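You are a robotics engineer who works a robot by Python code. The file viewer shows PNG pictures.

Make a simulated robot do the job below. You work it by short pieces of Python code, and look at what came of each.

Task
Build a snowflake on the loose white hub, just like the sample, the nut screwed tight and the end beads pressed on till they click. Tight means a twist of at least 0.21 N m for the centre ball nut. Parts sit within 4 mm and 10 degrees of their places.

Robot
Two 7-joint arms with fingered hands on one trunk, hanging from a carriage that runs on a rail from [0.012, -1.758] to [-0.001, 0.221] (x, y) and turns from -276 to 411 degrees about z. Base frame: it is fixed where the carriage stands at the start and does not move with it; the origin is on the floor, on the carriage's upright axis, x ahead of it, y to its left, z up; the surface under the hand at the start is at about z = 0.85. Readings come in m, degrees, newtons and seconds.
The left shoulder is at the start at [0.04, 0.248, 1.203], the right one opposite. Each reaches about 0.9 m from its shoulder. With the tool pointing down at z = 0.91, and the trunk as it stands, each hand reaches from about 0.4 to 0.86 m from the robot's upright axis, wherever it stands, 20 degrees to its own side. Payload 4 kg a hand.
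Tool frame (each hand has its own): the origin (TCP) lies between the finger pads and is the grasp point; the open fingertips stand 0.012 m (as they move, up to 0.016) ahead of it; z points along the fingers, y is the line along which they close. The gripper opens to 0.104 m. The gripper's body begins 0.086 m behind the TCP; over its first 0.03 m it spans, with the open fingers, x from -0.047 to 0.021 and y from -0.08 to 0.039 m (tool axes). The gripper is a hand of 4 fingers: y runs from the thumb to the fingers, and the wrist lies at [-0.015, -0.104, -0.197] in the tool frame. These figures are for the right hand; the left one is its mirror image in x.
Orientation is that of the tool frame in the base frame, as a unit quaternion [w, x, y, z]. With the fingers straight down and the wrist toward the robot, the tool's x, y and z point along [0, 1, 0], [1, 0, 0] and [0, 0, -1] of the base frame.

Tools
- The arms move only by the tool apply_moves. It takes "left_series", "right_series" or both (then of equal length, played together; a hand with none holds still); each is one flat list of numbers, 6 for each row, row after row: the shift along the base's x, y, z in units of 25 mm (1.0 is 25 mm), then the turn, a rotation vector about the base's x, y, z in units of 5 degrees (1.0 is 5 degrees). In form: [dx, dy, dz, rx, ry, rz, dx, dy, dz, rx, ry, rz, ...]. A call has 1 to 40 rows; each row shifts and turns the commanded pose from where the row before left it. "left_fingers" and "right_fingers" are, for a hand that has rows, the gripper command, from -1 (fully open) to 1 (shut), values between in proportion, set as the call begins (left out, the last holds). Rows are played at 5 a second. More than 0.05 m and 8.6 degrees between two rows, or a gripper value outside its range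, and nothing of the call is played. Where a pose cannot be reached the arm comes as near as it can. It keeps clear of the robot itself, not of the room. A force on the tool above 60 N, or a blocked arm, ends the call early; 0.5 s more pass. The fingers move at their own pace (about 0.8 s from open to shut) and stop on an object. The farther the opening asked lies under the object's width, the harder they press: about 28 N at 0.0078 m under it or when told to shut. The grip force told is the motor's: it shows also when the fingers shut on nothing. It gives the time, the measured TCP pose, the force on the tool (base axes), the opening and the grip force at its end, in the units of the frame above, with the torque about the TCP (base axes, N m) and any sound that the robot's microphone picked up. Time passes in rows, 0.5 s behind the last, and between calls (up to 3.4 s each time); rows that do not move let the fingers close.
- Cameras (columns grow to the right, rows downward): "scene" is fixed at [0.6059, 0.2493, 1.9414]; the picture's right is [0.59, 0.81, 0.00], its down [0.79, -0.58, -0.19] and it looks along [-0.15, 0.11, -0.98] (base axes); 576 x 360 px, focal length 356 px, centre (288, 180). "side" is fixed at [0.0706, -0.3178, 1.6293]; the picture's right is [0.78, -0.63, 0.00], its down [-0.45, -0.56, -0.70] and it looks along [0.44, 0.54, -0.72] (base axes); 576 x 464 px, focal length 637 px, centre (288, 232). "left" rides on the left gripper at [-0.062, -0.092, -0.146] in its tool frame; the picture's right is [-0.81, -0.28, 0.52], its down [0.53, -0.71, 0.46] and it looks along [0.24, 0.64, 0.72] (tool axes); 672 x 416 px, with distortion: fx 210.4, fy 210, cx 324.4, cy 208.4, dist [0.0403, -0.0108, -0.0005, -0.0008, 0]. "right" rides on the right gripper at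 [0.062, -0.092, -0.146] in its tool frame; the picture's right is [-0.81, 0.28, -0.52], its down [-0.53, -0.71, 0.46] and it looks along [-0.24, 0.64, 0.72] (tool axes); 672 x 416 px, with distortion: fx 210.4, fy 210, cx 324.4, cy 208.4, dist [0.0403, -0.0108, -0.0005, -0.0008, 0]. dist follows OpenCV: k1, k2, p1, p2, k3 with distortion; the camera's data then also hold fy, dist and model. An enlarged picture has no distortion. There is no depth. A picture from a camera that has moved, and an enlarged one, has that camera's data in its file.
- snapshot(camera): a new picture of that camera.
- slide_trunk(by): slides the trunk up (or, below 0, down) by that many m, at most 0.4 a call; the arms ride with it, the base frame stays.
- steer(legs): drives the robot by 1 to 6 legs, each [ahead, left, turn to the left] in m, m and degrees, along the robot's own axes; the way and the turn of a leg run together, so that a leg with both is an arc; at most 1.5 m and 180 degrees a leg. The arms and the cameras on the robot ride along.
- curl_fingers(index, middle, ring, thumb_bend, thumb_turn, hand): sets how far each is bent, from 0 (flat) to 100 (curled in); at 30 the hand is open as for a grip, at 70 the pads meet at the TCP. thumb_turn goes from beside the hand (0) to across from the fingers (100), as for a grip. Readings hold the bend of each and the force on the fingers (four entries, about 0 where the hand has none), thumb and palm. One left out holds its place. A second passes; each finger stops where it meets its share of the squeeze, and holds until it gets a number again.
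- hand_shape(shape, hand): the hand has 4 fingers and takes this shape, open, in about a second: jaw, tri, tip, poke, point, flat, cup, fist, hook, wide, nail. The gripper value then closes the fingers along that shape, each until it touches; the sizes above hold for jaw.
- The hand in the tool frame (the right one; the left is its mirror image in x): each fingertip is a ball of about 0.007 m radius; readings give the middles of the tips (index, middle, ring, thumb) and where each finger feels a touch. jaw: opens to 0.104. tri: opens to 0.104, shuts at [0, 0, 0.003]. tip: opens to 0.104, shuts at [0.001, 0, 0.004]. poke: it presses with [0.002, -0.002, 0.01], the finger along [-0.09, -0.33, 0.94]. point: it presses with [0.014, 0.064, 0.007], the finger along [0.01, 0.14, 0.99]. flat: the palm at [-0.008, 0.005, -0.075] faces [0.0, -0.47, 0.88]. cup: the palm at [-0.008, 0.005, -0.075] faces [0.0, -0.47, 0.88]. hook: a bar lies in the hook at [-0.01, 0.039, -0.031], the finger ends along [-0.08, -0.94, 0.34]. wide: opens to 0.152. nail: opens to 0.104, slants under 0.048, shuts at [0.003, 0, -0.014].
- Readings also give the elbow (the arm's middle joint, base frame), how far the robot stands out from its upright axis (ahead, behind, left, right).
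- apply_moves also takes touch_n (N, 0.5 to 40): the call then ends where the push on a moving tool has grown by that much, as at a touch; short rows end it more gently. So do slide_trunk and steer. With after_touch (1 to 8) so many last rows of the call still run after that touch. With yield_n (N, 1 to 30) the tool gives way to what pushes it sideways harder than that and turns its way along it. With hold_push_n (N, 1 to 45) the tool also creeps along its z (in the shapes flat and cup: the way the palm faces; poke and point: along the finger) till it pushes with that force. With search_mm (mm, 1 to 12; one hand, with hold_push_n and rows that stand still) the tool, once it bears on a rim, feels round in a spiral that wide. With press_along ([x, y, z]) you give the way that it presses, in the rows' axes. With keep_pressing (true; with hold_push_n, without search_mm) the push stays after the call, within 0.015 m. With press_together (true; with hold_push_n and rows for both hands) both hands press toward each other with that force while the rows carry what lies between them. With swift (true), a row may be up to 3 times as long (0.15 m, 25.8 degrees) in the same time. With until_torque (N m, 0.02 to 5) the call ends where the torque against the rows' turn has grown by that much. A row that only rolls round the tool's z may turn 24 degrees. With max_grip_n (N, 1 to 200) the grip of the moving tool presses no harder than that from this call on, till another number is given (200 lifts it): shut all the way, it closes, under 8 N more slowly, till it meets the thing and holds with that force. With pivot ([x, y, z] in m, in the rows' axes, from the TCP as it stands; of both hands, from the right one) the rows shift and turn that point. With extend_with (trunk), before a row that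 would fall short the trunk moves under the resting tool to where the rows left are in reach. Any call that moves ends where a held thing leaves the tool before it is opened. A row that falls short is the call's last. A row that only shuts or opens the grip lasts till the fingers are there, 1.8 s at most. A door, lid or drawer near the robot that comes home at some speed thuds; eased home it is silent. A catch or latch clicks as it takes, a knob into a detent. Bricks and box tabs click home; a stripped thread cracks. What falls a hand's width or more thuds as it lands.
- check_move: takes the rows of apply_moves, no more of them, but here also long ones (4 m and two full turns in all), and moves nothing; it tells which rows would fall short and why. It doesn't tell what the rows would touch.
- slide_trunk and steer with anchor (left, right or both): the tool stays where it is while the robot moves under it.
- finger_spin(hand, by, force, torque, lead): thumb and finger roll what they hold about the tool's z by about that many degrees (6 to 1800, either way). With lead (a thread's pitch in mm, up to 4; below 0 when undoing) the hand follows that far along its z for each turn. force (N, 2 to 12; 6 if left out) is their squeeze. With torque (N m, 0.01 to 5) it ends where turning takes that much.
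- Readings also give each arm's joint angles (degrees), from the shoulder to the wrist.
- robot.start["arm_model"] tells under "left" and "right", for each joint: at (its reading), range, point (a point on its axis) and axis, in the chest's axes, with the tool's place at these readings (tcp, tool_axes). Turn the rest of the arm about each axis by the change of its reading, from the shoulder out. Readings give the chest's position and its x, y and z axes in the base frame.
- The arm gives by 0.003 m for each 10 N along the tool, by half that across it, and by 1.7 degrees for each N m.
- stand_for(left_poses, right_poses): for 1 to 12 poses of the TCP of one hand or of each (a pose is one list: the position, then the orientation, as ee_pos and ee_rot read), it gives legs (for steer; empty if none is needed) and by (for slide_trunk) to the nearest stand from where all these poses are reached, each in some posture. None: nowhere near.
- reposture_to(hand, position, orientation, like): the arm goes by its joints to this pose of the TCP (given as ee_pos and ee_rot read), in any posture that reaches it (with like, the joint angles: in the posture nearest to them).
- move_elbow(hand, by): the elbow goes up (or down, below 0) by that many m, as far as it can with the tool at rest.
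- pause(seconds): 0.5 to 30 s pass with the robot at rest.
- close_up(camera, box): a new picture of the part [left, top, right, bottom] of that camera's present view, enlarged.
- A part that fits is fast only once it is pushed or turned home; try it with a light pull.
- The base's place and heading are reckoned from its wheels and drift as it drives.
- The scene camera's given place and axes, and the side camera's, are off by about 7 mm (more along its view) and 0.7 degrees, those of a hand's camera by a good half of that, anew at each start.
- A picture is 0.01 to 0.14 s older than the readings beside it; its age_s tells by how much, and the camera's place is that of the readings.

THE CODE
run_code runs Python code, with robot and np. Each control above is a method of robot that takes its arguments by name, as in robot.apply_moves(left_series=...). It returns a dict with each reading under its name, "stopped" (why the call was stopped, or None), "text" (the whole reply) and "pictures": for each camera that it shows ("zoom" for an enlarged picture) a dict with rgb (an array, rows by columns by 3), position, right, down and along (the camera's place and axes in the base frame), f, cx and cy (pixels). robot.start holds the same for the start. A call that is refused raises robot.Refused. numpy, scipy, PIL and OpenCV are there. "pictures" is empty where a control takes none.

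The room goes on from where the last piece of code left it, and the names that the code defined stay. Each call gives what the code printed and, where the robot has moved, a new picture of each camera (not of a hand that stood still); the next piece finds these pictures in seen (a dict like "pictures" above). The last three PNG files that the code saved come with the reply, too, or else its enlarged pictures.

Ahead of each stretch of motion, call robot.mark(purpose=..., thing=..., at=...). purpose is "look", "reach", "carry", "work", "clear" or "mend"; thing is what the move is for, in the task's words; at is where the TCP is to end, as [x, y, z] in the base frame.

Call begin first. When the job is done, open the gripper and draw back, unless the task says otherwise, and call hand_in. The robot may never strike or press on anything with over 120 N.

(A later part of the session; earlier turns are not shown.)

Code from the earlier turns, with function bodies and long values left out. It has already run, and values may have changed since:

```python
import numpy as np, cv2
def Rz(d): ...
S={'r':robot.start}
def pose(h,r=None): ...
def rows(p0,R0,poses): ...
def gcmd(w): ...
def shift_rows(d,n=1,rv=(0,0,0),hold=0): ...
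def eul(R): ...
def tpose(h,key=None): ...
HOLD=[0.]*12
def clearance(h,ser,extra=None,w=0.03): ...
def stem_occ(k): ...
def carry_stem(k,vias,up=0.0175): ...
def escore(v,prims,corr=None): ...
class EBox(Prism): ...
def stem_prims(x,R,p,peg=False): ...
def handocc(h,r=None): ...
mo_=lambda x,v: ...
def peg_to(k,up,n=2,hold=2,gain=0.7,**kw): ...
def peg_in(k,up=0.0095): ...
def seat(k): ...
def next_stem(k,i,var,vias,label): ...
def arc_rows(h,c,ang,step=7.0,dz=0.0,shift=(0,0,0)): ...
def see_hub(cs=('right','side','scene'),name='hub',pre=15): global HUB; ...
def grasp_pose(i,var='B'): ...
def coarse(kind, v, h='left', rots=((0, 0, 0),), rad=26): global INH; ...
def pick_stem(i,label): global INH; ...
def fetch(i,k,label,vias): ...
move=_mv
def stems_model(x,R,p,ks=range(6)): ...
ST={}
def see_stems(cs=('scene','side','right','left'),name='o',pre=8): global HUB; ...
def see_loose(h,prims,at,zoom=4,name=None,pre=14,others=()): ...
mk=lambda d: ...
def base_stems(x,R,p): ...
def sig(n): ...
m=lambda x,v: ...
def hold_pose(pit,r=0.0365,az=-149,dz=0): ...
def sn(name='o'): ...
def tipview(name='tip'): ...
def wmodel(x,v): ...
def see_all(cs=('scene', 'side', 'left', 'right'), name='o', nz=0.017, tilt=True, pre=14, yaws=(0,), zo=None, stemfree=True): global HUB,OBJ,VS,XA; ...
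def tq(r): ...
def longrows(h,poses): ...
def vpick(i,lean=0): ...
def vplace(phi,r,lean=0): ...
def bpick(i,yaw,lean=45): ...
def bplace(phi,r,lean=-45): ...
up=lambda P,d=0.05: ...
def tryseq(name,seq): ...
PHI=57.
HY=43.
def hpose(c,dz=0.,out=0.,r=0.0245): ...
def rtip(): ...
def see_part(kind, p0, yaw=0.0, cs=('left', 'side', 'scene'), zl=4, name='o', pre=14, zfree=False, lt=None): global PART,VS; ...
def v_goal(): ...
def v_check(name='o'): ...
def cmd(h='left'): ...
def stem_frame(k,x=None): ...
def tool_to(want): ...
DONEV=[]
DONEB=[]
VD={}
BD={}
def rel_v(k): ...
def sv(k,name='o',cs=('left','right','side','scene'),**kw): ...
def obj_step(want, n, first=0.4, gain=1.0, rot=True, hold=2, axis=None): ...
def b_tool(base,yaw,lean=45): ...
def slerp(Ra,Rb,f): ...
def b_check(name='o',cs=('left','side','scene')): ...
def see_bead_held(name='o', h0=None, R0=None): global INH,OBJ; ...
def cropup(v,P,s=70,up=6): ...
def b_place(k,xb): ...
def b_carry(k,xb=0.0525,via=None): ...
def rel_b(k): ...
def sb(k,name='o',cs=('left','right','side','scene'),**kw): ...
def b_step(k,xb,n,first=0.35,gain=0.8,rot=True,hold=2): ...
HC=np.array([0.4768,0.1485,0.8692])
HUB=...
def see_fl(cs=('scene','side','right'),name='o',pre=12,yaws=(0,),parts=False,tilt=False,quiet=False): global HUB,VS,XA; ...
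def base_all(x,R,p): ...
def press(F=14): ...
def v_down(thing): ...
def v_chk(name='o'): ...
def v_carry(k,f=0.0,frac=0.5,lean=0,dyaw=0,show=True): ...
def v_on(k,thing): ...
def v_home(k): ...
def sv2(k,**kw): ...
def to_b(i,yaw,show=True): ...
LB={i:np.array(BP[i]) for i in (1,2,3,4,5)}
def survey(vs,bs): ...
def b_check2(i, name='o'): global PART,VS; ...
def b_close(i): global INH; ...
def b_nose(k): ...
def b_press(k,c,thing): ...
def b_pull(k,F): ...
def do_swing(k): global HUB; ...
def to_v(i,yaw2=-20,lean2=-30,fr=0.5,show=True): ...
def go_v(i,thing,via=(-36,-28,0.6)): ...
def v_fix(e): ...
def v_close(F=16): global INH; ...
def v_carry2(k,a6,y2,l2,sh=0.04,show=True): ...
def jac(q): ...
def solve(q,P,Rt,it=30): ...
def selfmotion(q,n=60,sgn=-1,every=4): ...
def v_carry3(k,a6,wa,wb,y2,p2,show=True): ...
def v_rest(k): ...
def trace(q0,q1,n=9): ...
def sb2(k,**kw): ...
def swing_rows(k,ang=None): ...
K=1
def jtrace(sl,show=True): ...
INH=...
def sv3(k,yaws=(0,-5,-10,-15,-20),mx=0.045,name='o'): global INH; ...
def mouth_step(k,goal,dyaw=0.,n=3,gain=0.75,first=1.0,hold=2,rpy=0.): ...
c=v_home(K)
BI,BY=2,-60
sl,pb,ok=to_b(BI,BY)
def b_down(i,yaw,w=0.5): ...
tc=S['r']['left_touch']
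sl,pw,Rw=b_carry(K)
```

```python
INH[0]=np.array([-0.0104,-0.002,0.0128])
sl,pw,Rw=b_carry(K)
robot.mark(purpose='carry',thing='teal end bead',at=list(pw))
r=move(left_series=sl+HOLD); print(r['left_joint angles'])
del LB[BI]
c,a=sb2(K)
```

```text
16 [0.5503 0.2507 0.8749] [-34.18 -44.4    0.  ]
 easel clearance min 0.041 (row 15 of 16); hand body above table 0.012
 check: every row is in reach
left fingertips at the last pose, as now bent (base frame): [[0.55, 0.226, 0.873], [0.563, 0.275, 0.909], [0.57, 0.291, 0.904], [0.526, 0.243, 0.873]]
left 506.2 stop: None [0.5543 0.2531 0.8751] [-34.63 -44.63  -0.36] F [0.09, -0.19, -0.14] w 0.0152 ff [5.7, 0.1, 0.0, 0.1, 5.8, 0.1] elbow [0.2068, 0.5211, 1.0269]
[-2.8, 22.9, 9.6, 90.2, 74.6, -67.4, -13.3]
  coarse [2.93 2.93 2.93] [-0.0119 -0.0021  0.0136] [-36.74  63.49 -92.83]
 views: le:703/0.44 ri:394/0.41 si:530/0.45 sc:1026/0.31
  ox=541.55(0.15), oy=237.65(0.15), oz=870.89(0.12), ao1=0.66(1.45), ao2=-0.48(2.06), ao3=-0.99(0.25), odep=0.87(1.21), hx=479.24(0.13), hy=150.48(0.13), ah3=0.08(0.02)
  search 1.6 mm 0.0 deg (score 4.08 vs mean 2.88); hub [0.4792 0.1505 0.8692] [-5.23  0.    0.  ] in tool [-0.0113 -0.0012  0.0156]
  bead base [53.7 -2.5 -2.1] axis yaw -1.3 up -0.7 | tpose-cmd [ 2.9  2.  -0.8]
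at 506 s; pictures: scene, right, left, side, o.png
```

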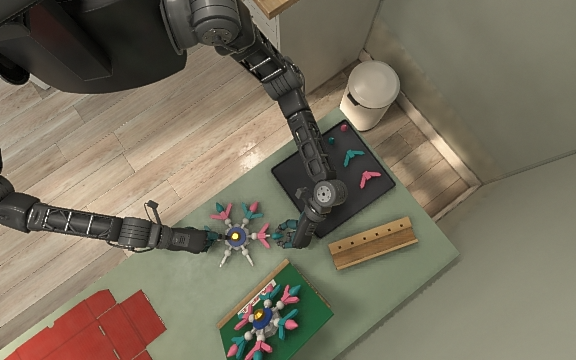

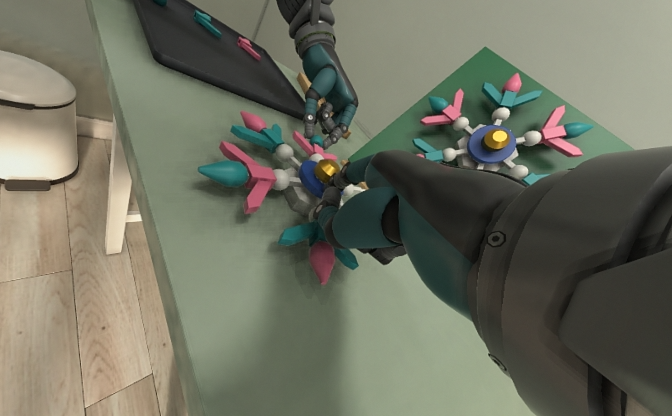

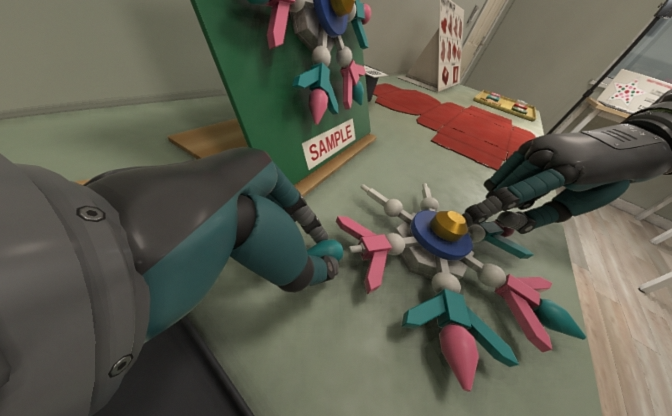

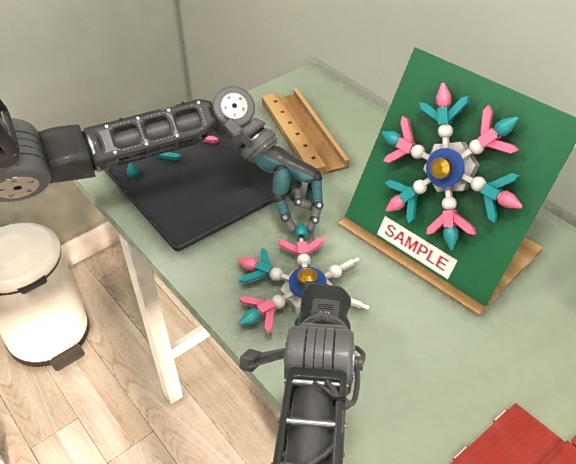

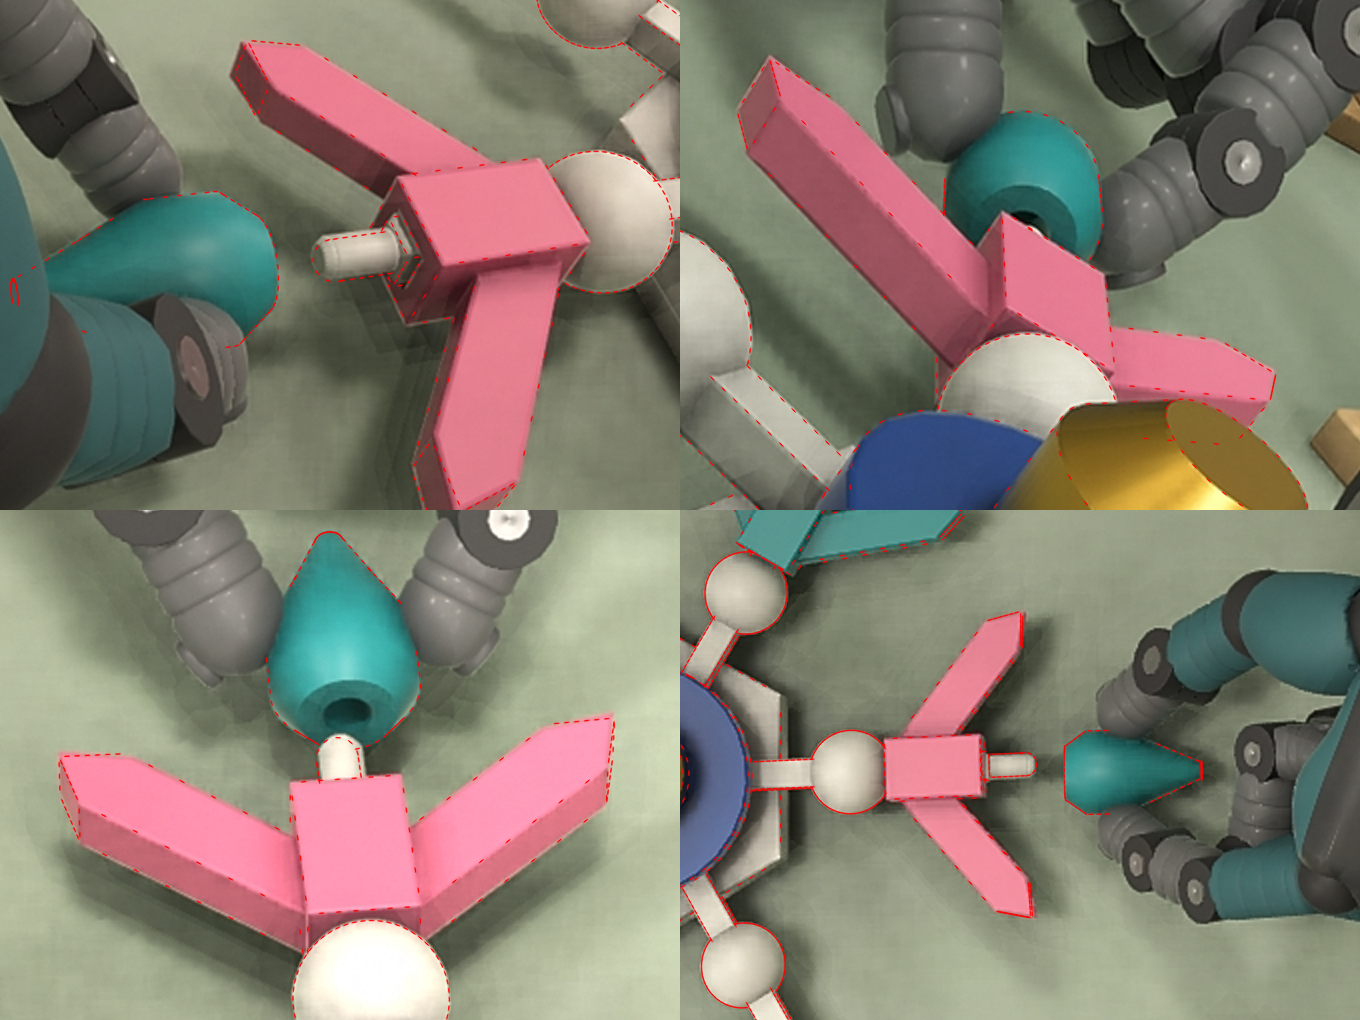

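```python
r=move(left_series=b_step(K,0.0490,3,first=0.9,gain=0.8,rot=False),touch_n=3.0)
c,a=sb(K,verbose=0)
if np.hypot(c[1],c[2])<0.0018:
    ok,c=b_nose(K); print(ok)
    if ok: snapd,c,F=b_press(K,c,'teal end bead')
```

```text
left 507.7 stop: None [0.5474 0.2498 0.8771] [-34.63 -44.63  -0.36] F [0.04, -0.02, 0.13] w 0.0152 ff [5.7, 0.0, 0.0, 0.0, 5.9, 0.0] elbow [0.1989, 0.5237, 1.0264]
  search 0.6 mm 0.8 deg (score 4.19 vs mean 2.90); hub [0.4799 0.151  0.8692] [-5.25  0.    0.  ] in tool [-0.0093 -0.0024  0.0161]
  bead base [47.4  1.9 -0. ] axis yaw -1.4 up -1.2 | tpose-cmd [1.1 1.  1.4]
at 508 s; pictures: scene, right, left, side, o.png
```

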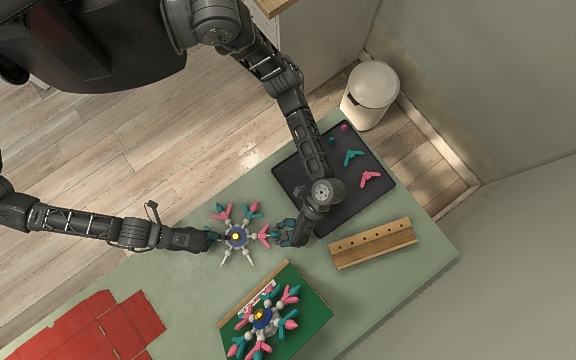

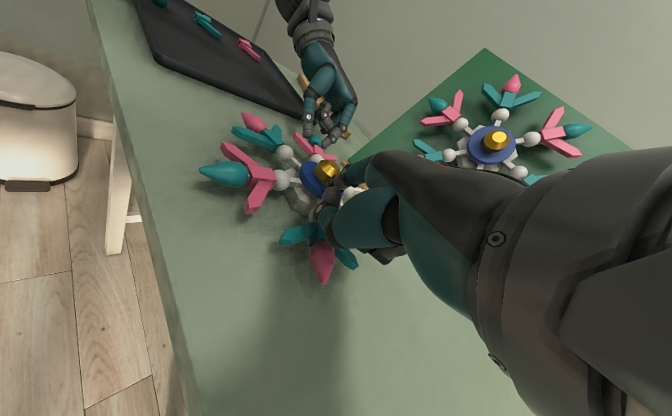

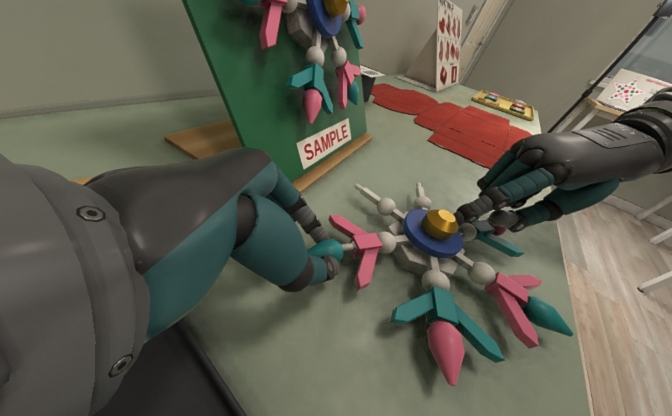

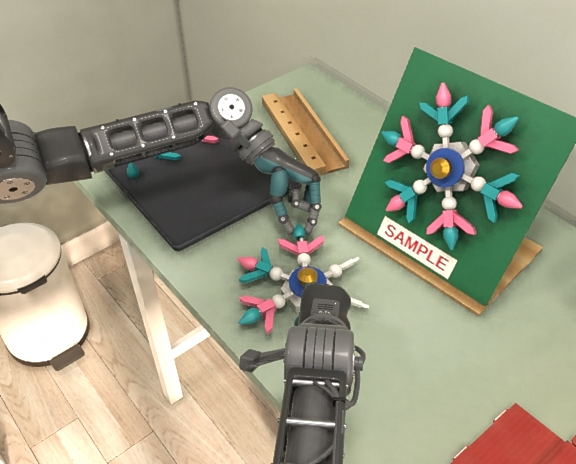

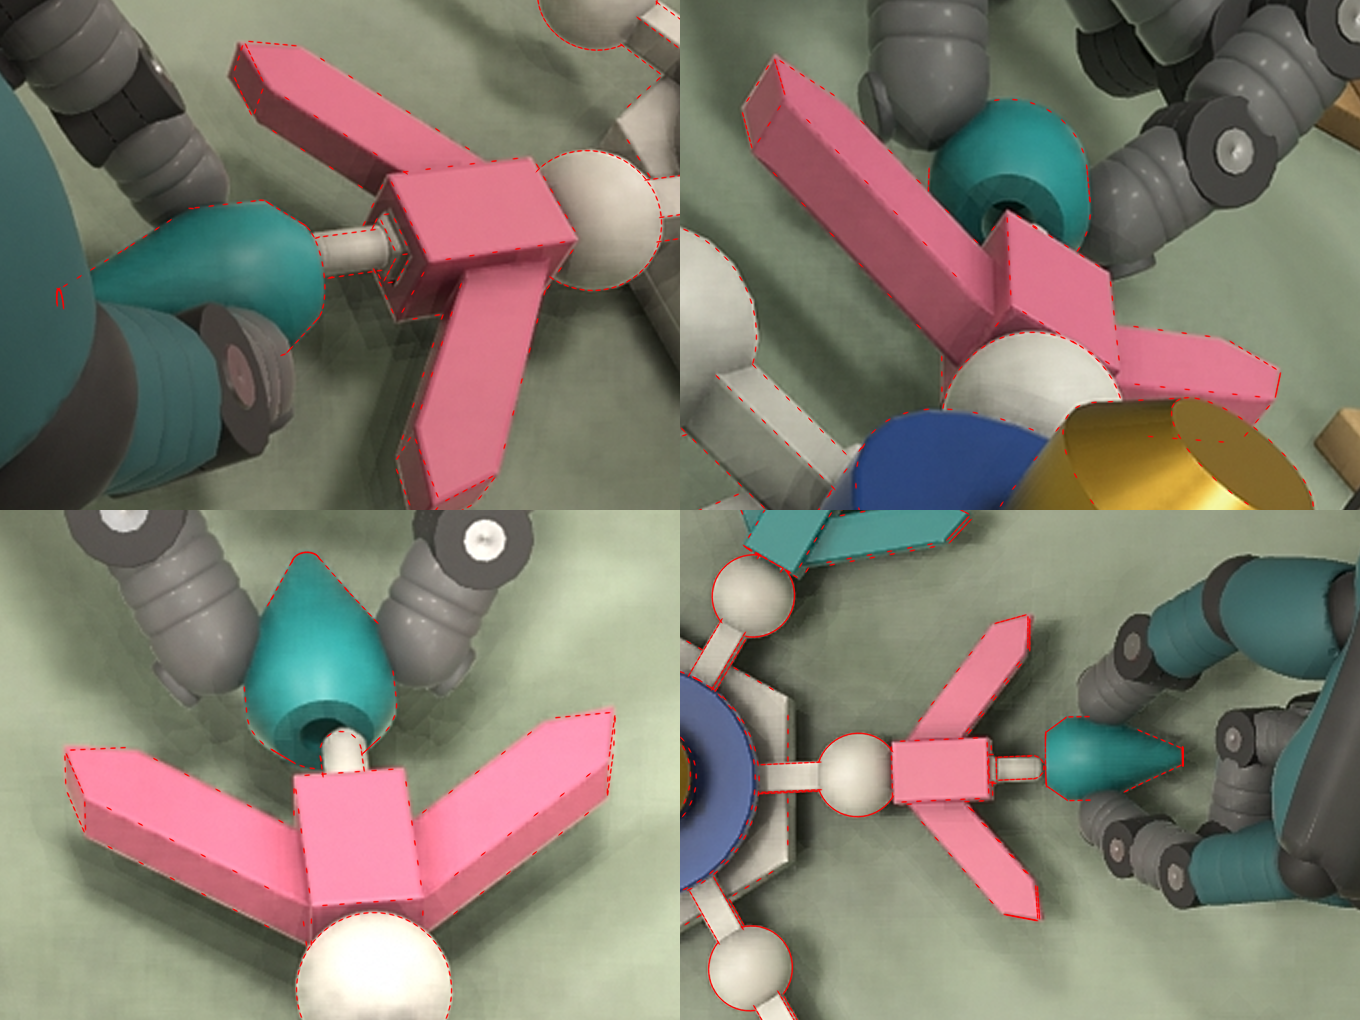

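```python
r=move(left_series=b_step(K,0.0474,2,first=1.0,gain=0.75,rot=False),touch_n=3.0)
c,a=sb(K,verbose=0)
if np.hypot(c[1],c[2])<0.0013:
    ok,c=b_nose(K); print(ok)
    if ok: snapd,c,F=b_press(K,c,'teal end bead')
```

```text
left 508.6 stop: None [0.5486 0.2493 0.8784] [-34.63 -44.63  -0.36] F [-0.12, 0.15, -0.07] w 0.0152 ff [5.6, 0.0, 0.1, 0.0, 5.8, 0.1] elbow [0.2045, 0.5218, 1.0247]
  search 0.4 mm 0.0 deg (score 4.16 vs mean 2.94); hub [0.4798 0.1506 0.8692] [-5.2  0.   0. ] in tool [-0.0093 -0.0018  0.0168]
  bead base [47.9  0.8  0.2] axis yaw -1.4 up -1.1 | tpose-cmd [0.7 1.9 2. ]
left 510.5 stop: None [0.5458 0.2457 0.8772] [-34.63 -44.63  -0.36] F [-0.08, 0.13, 0.29] w 0.0152 ff [5.8, 0.0, 0.0, 0.1, 5.9, 0.1] elbow [0.2031, 0.5201, 1.0243]
  search -1.6 mm 0.8 deg (score 4.18 vs mean 2.83); hub [0.4793 0.1507 0.8692] [-5.18  0.    0.  ] in tool [-0.0101 -0.0026  0.0153]
  bead base [43.9 -0.2  0.2] axis yaw -1.2 up -0.9 | tpose-cmd [0.6 0.5 0.6]
True
left 513.0 stop: None [0.5402 0.2381 0.8764] [-34.48 -44.46  -0.24] F [0.99, 1.69, 0.34] w 0.0153 ff [11.9, 0.0, 0.0, 0.1, 11.9, 0.1] elbow [0.1974, 0.5181, 1.0222]
   | heard: snap
  axial force 2.0 snap True
  search 0.6 mm 0.0 deg (score 4.03 vs mean 3.00); hub [0.4785 0.149  0.8692] [-4.68  0.    0.  ] in tool [-0.0114 -0.0021  0.0167]
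  bead base [35.2 -0.4  0.4] axis yaw -0.8 up -1.0 | tpose-cmd [1.6 3.2 1. ]
at 513 s; pictures: scene, right, left, side, o.png
```

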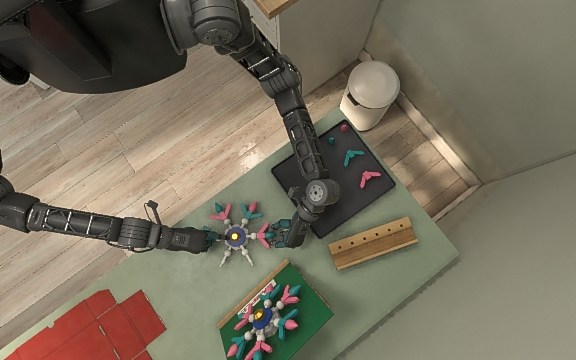

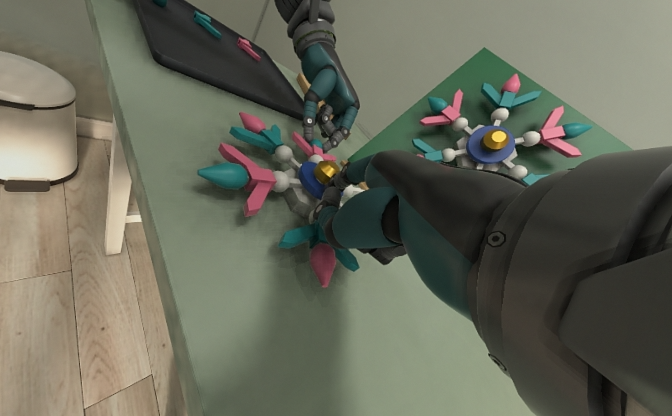

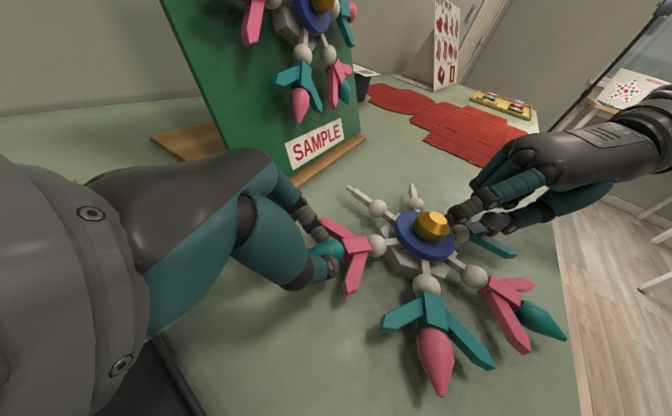

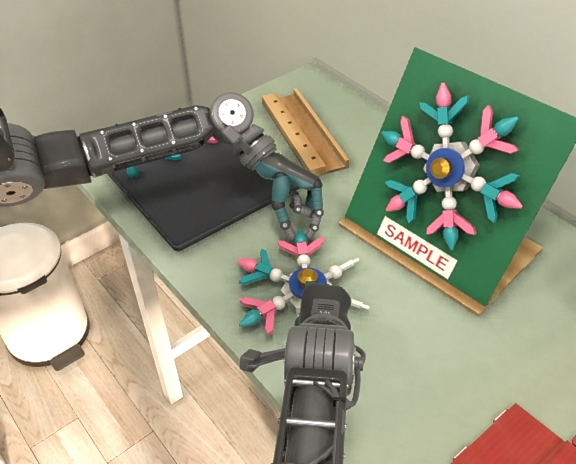

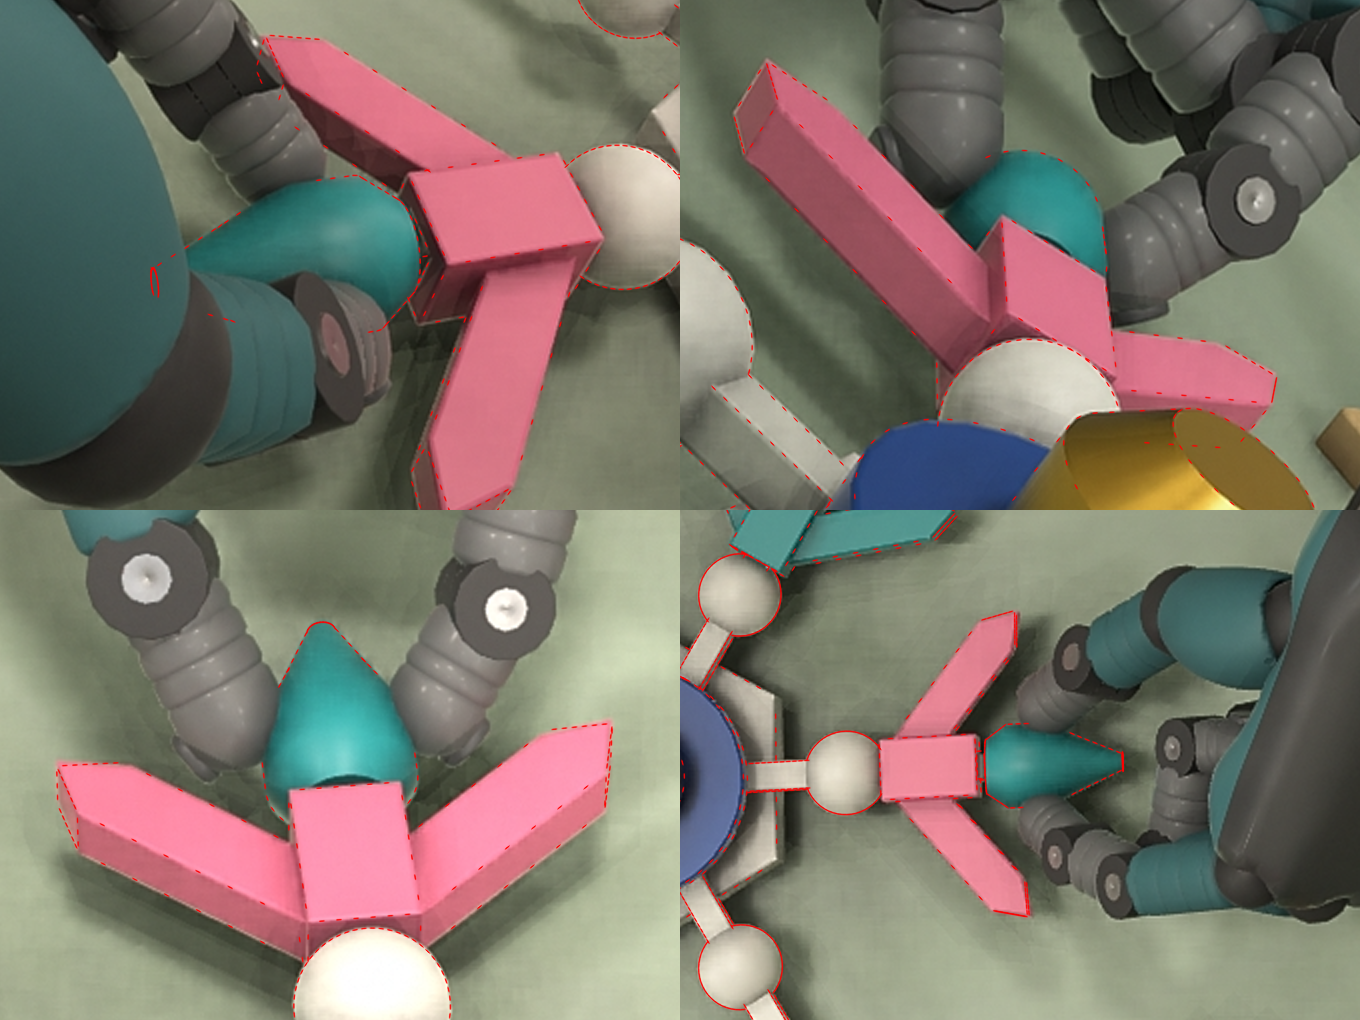

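```python
c=b_pull(K,F+2.8)
k_,ang,end=swing_rows(K); print(robot.check_move(**k_)['text'][:400]); jtrace(k_['left_series'])
```

```text
left 514.5 stop: None [0.5458 0.2437 0.8792] [-34.61 -44.47  -0.57] F [0.58, 0.92, 3.01] w 0.0131 ff [5.9, 0.0, 0.0, 0.1, 6.0, 0.1] elbow [0.2014, 0.5227, 1.0236]
  pull force 1.1
  search 2.2 mm 0.8 deg (score 3.22 vs mean 2.43); hub [0.4798 0.1509 0.8692] [-4.77  0.    0.  ] in tool [-0.013  -0.0025  0.0206]
  bead base [35.3 -0.4  0.7] axis yaw -2.3 up -0.4 | tpose-cmd [1.9 2.8 2.9]
swing 60.8 13
every row is in reach
left fingertips at the last pose, as now bent (base frame): [[0.435, 0.248, 0.878], [0.405, 0.289, 0.914], [0.396, 0.303, 0.907], [0.42, 0.241, 0.879]]
right fingertips at the last pose, as now bent (base frame): [[0.464, 0.125, 0.896], [0.421, 0.052, 0.936], [0.429, 0.039, 0.941], [0.433, 0.102, 0.915]]
   j6 [-67 -67 -67 -65 -61 -56 -52 -48 -45 -41 -37 -33 -31 -31 -31] 
   end [-41 -30  11 129  15 -31  22] j4 max 129 j7 -11 22
at 514 s; pictures: scene, right, left, side, pull.png
```

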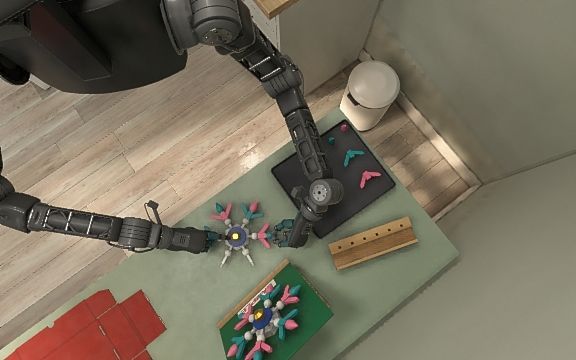

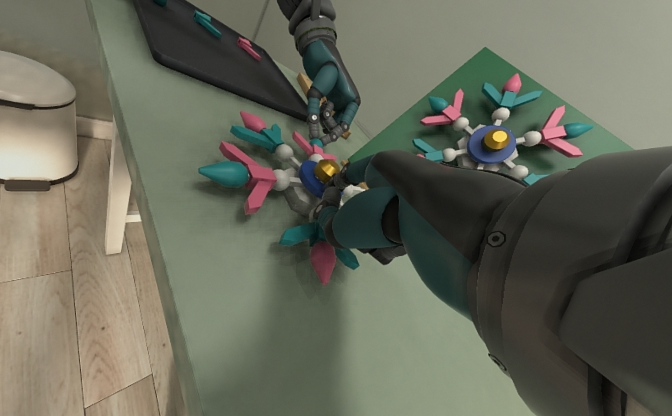

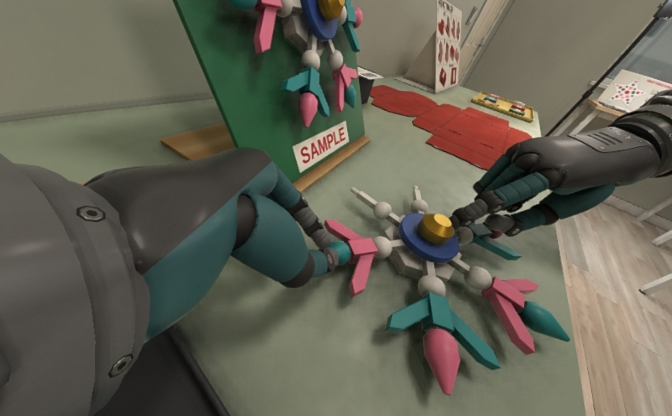

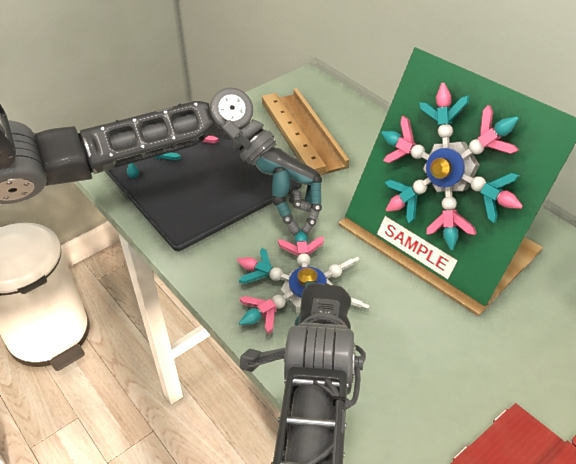

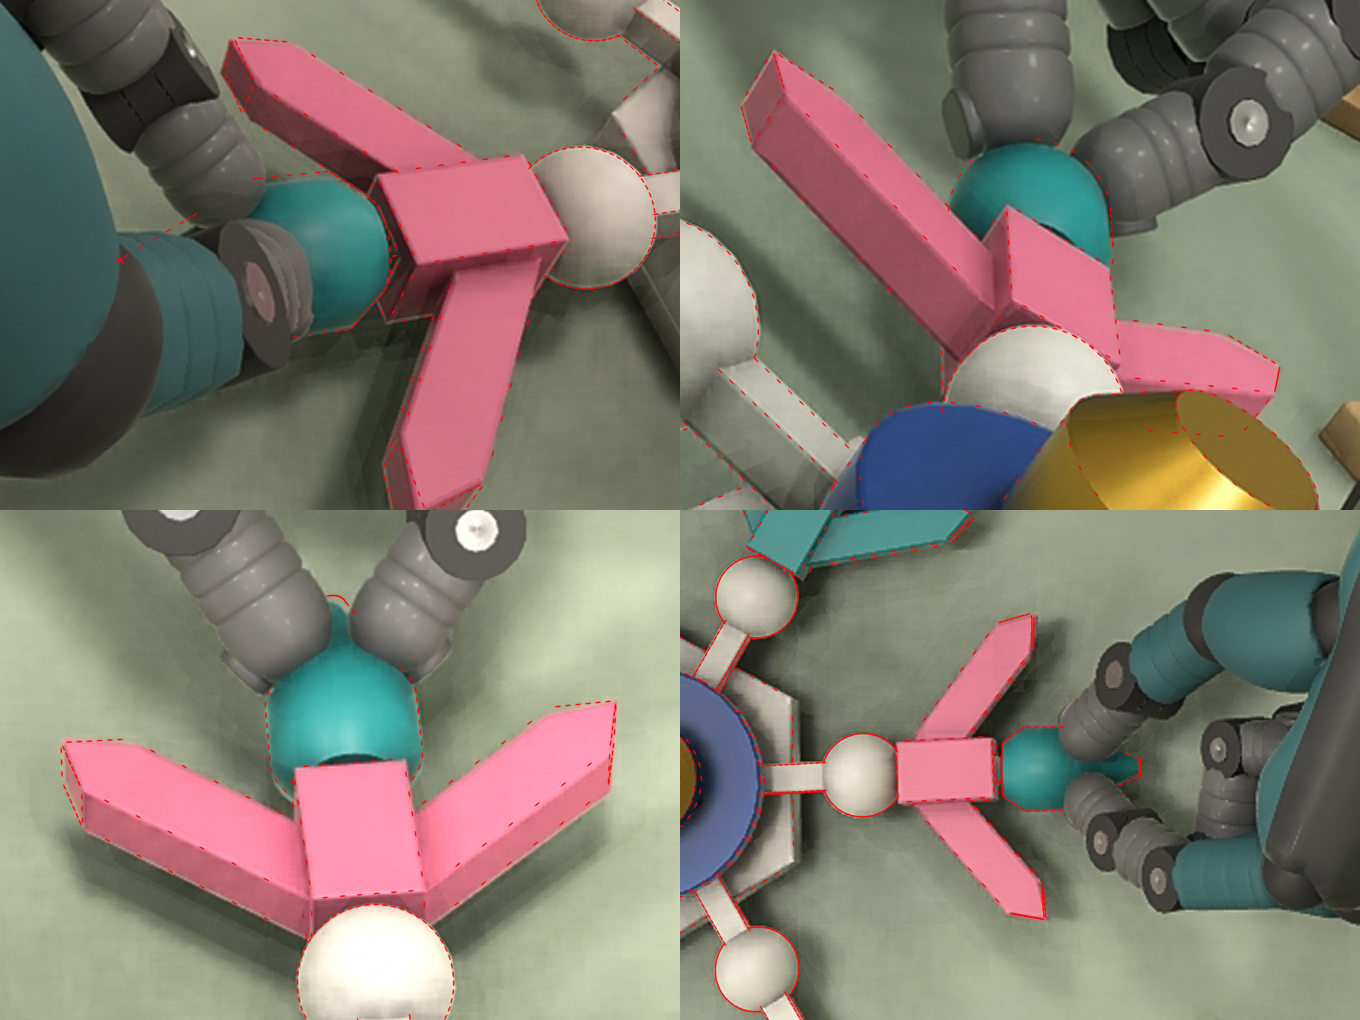

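```python
DONEB.append(K); BD[K]=0.0352
b,Rs_=stem_frame(K); u=Rs_[:,0]; p,R=tpose('left')
des=np.array([-0.0100,-0.0022,0.0130]); pg=b+u*0.0352-R@des; d=pg-(0.6*p+0.4*cmd()); print(d)
robot.mark(purpose='mend',thing='teal end bead',at=list(pg))
r=move(left_series=[0.]*12+shift_rows(d,3,hold=2),left_fingers=gcmd(0.0235))
INH[0]=pose('left')[1].T@(b+u*0.0352-pose('left')[0])
c,a=sb(K,verbose=0); print(r['left_fingertips'])
```

```text
[-0.004  -0.0048 -0.0028]
left 517.9 stop: None [0.5387 0.2373 0.8754] [-34.69 -44.44  -0.49] F [-0.06, -0.17, 0.05] w 0.0216 ff [0.0, 0.1, 0.0, 0.1, 0.1, 0.1] elbow [0.197, 0.5197, 1.0222]
  search -1.0 mm 0.0 deg (score 4.09 vs mean 3.38); hub [0.4795 0.1505 0.8692] [-5.31  0.    0.  ] in tool [-0.0102  0.0003  0.0112]
  bead base [35.  -0.4  0.3] axis yaw -1.7 up -0.3 | tpose-cmd [-0.9  0.8  0.6]
[[0.0001, 0.0194, 0.0046], [0.0088, -0.0037, -0.0474], [0.0251, -0.0072, -0.0555], [-0.0001, -0.0188, 0.0035]]
at 518 s; pictures: scene, right, left, side, o.png
```

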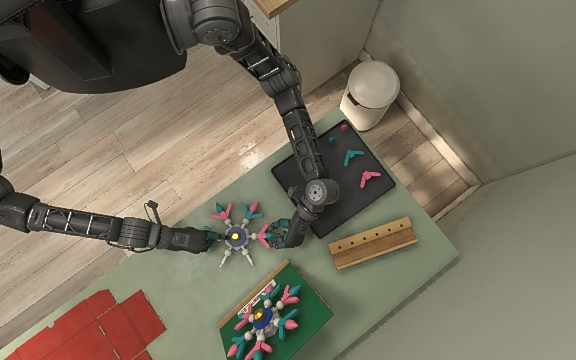

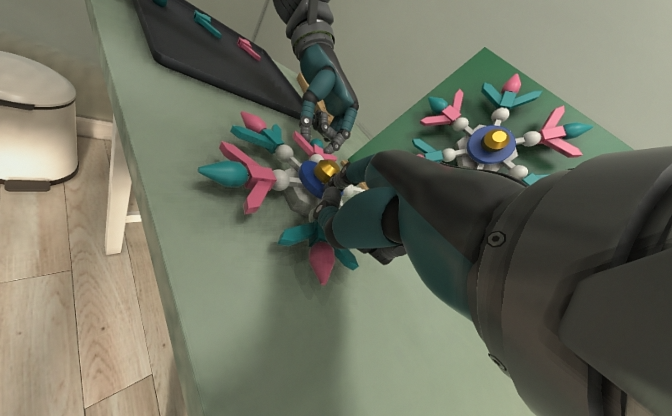

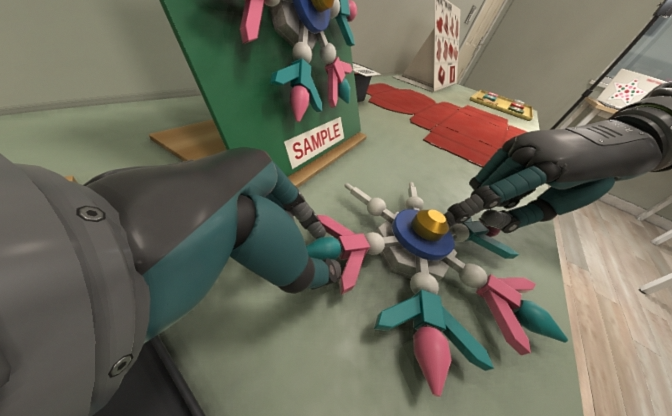

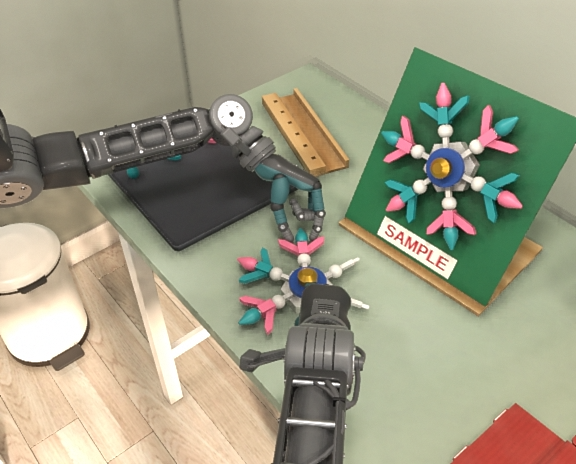

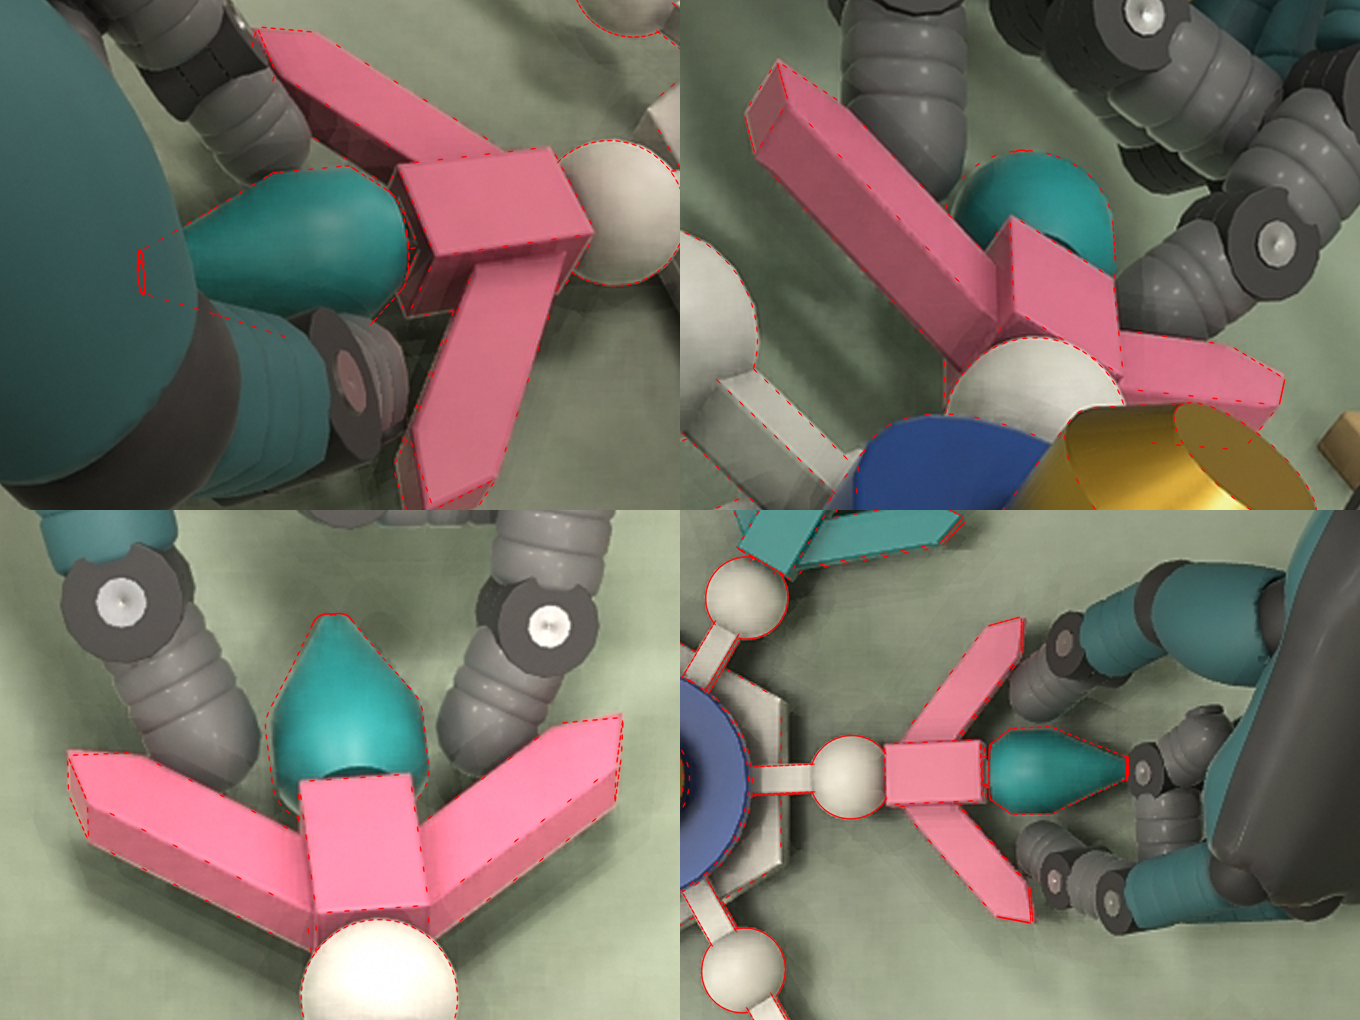

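```python
def swing_rows(k,ang=None,back=0.005,pre=0):
    b,Rs_=stem_frame(k); u=Rs_[:,0]; hy=eul(HUB[1])[0]
    if ang is None: ang=(PHI-1-(hy+60*(k-1))+180)%360-180
    p,R=tpose('left'); d=HC-HUB[0]; d[2]=0.001
    first=-u*back
    n=int(np.ceil(abs(ang)/7.5+1.5)); sp=np.minimum(np.minimum((np.arange(n)+1)/2.5,(n-np.arange(n))/2.5),1); s=np.cumsum(sp)/sp.sum()
    slack=u*0.3*back
    ps=[(p+first*f,R) for f in (0.3,0.7,1.0)]+[(HUB[0]+Rz(ang*t)@(p-slack-HUB[0])+(first+slack)*(1-t)+d*t,Rz(ang*t)@R) for t in s]
    sl=[0.]*6*pre+rows(p,R,ps)
    sr=[0.]*6*pre+shift_rows([0,0,0.015],3)+shift_rows(Rz(HY+180)@[0.003,0,0]+[0,0,0.006],1); sr+=[0.]*(len(sl)-len(sr))
    end=ps[-1][0]; print('swing',round(ang,1),len(sl)//6)
    return dict(left_series=sl+HOLD,right_series=sr+HOLD),ang,end
def do_swing(k,**kw):
    global HUB
    k_,ang,end=swing_rows(k,**kw)
    res=robot.check_move(**k_); t=res['text'].split('\n')[0]; print(t[:200])
    if not t.startswith('every row'): return False
    robot.mark(purpose='work',thing='hub',at=list(end))
    r=move(max_grip_n=10,left_fingers=1,**k_); print(r['left_joint angles'],r.get('left_touch'))
    HUB=[HC.copy(),Rz(ang)@HUB[1]]; return True
print(do_swing(K,back=0.0,pre=2))
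```

```text
swing 61.3 15
every row is in reach
left 524.5 stop: None [0.431  0.2428 0.8737] [ 26.97 -44.43   0.06] F [-0.2, -0.02, 0.26] w 0.0122 ff [9.8, 0.1, 0.0, 0.0, 10.2, 0.1] elbow [0.2923, 0.644, 1.1585]
right 524.5 stop: None [0.4282 0.0719 0.8815] [ 43.15  -0.13 -12.7 ] F [-0.34, -0.18, -0.05] w 0.0959 ff [0.1, 0.1, 0.0, 0.0, 0.0, 0.1] elbow [0.0717, -0.2643, 1.1299]
[11.0, 63.9, -74.0, 127.7, 148.0, 70.3, -18.6] [[-0.0019, 0.0102, 0.0034], None, None, [-0.0014, -0.0115, 0.0043]]
True
at 525 s; pictures: scene, right, left, side
```

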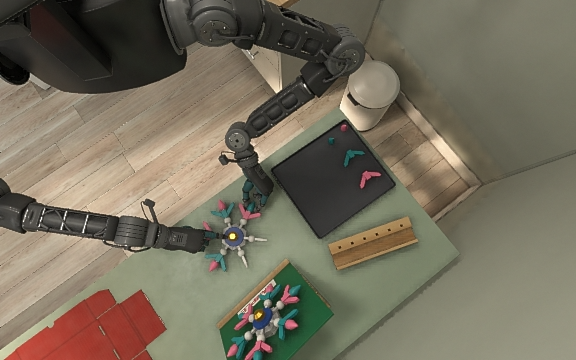

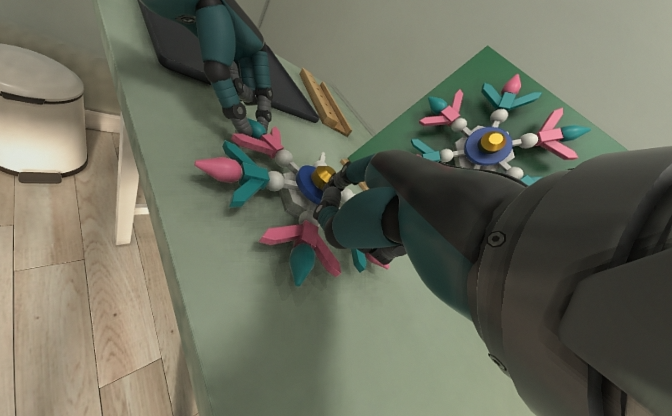

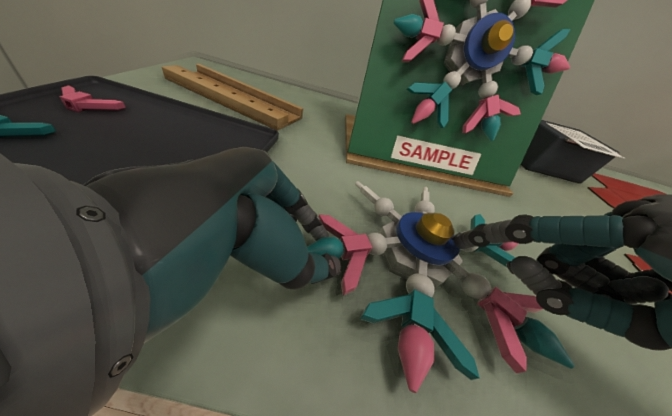

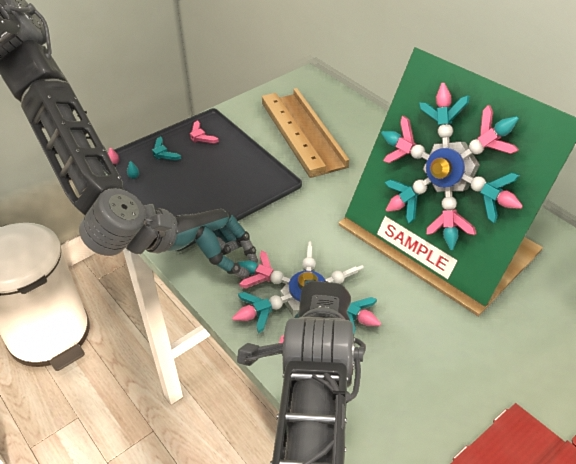

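```python
K=0
see_fl(parts=True,yaws=(0,-4,-8),name='fl',pre=16); print(rtip())
```

```text
hub [0.4745 0.144  0.8692] [47.55  0.    0.  ] 
  yaw [-0.1  1.5 -0.7  1.4  1.9  1.7] droop [-0.8 -1.3 -0.4 -0.1 -0.5 -0.6] lift [-0.2 -1.4 -0.1 -0.1 -0.4 -0.2]
  V {4: np.float64(21.5), 3: np.float64(21.9), 2: np.float64(21.7), 1: np.float64(21.7)} bead {4: np.float64(35.2), 3: np.float64(35.3), 2: np.float64(35.3), 1: np.float64(33.6)}
  holder tip r 0.0227 az -119.7 h 0.0274
[0.4633 0.1243 0.8966]
at 525 s; pictures: fl.png
```

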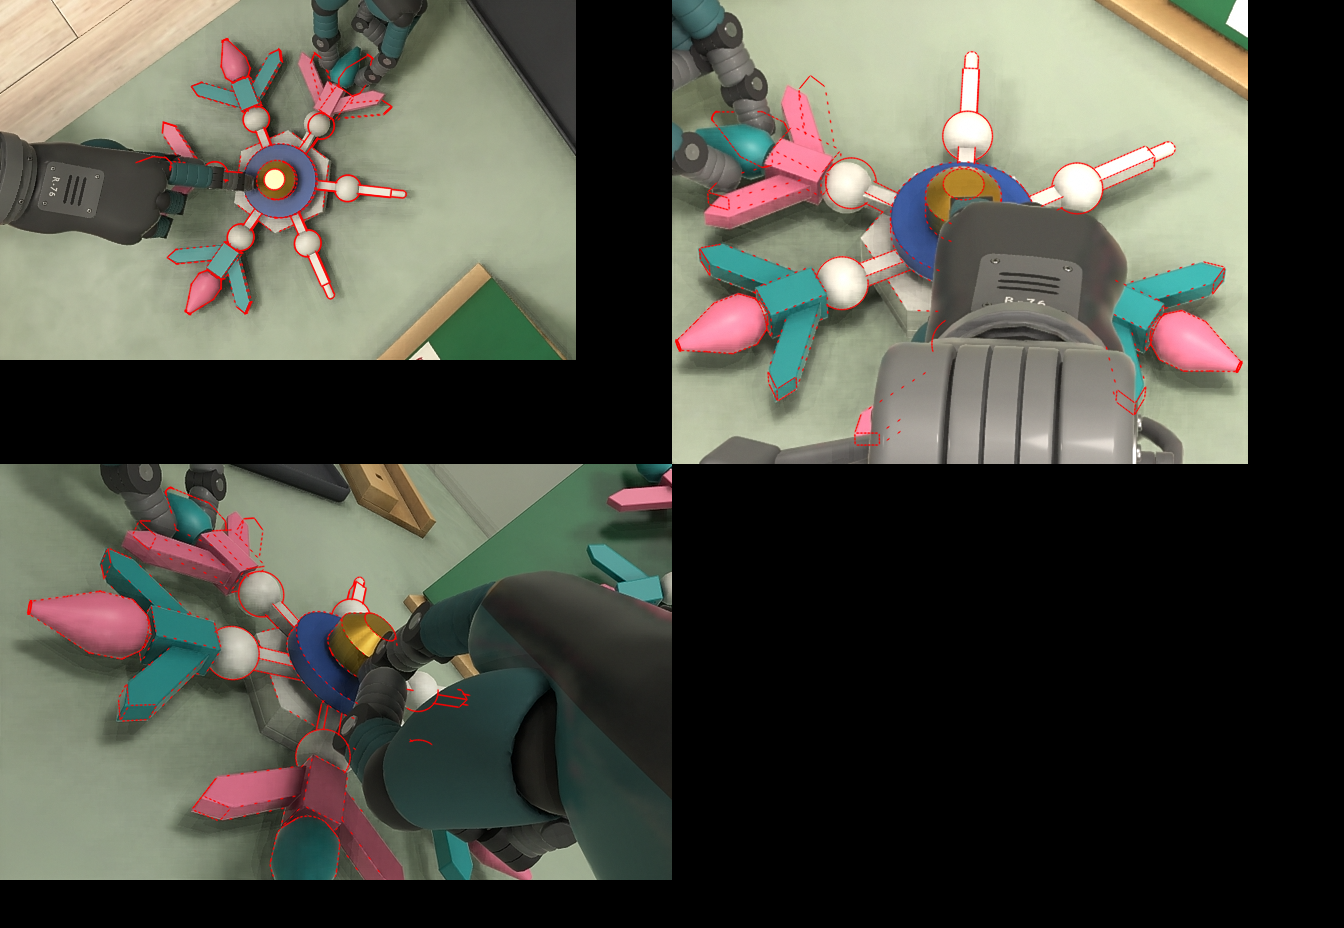

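```python
ST['ay1']=9.0; ST['ap1']=1.0; ST['u1']=0.0; BD[1]=0.0352
see_fl(parts=True,name='fl',tilt=True,cs=('scene','side','right','left'))
print(S['r']['left_force'],S['r'].get('left_torque about the TCP'), [k for k in S['r'] if 'orq' in k])
print(tpose('left')[0]-cmd())
```

```text
  hub [0.4746 0.1441 0.8691] [47.64 -0.11  0.03] 
  yaw [-0.2  8.7 -0.9  1.3  1.8  1.5] droop [-0.3 -0.4 -0.3 -0.  -0.4 -0.6] lift [-0.  -0.2 -0.  -0.  -0.4 -0.2]
  V {4: np.float64(21.5), 3: np.float64(21.6), 2: np.float64(21.7), 1: np.float64(21.4)} bead {4: np.float64(35.2), 3: np.float64(35.1), 2: np.float64(35.3), 1: np.float64(35.5)}
[-1.1, 0.1, 0.9] None []
[ 0.0003  0.0025 -0.0014]
at 525 s; pictures: fl.png
```

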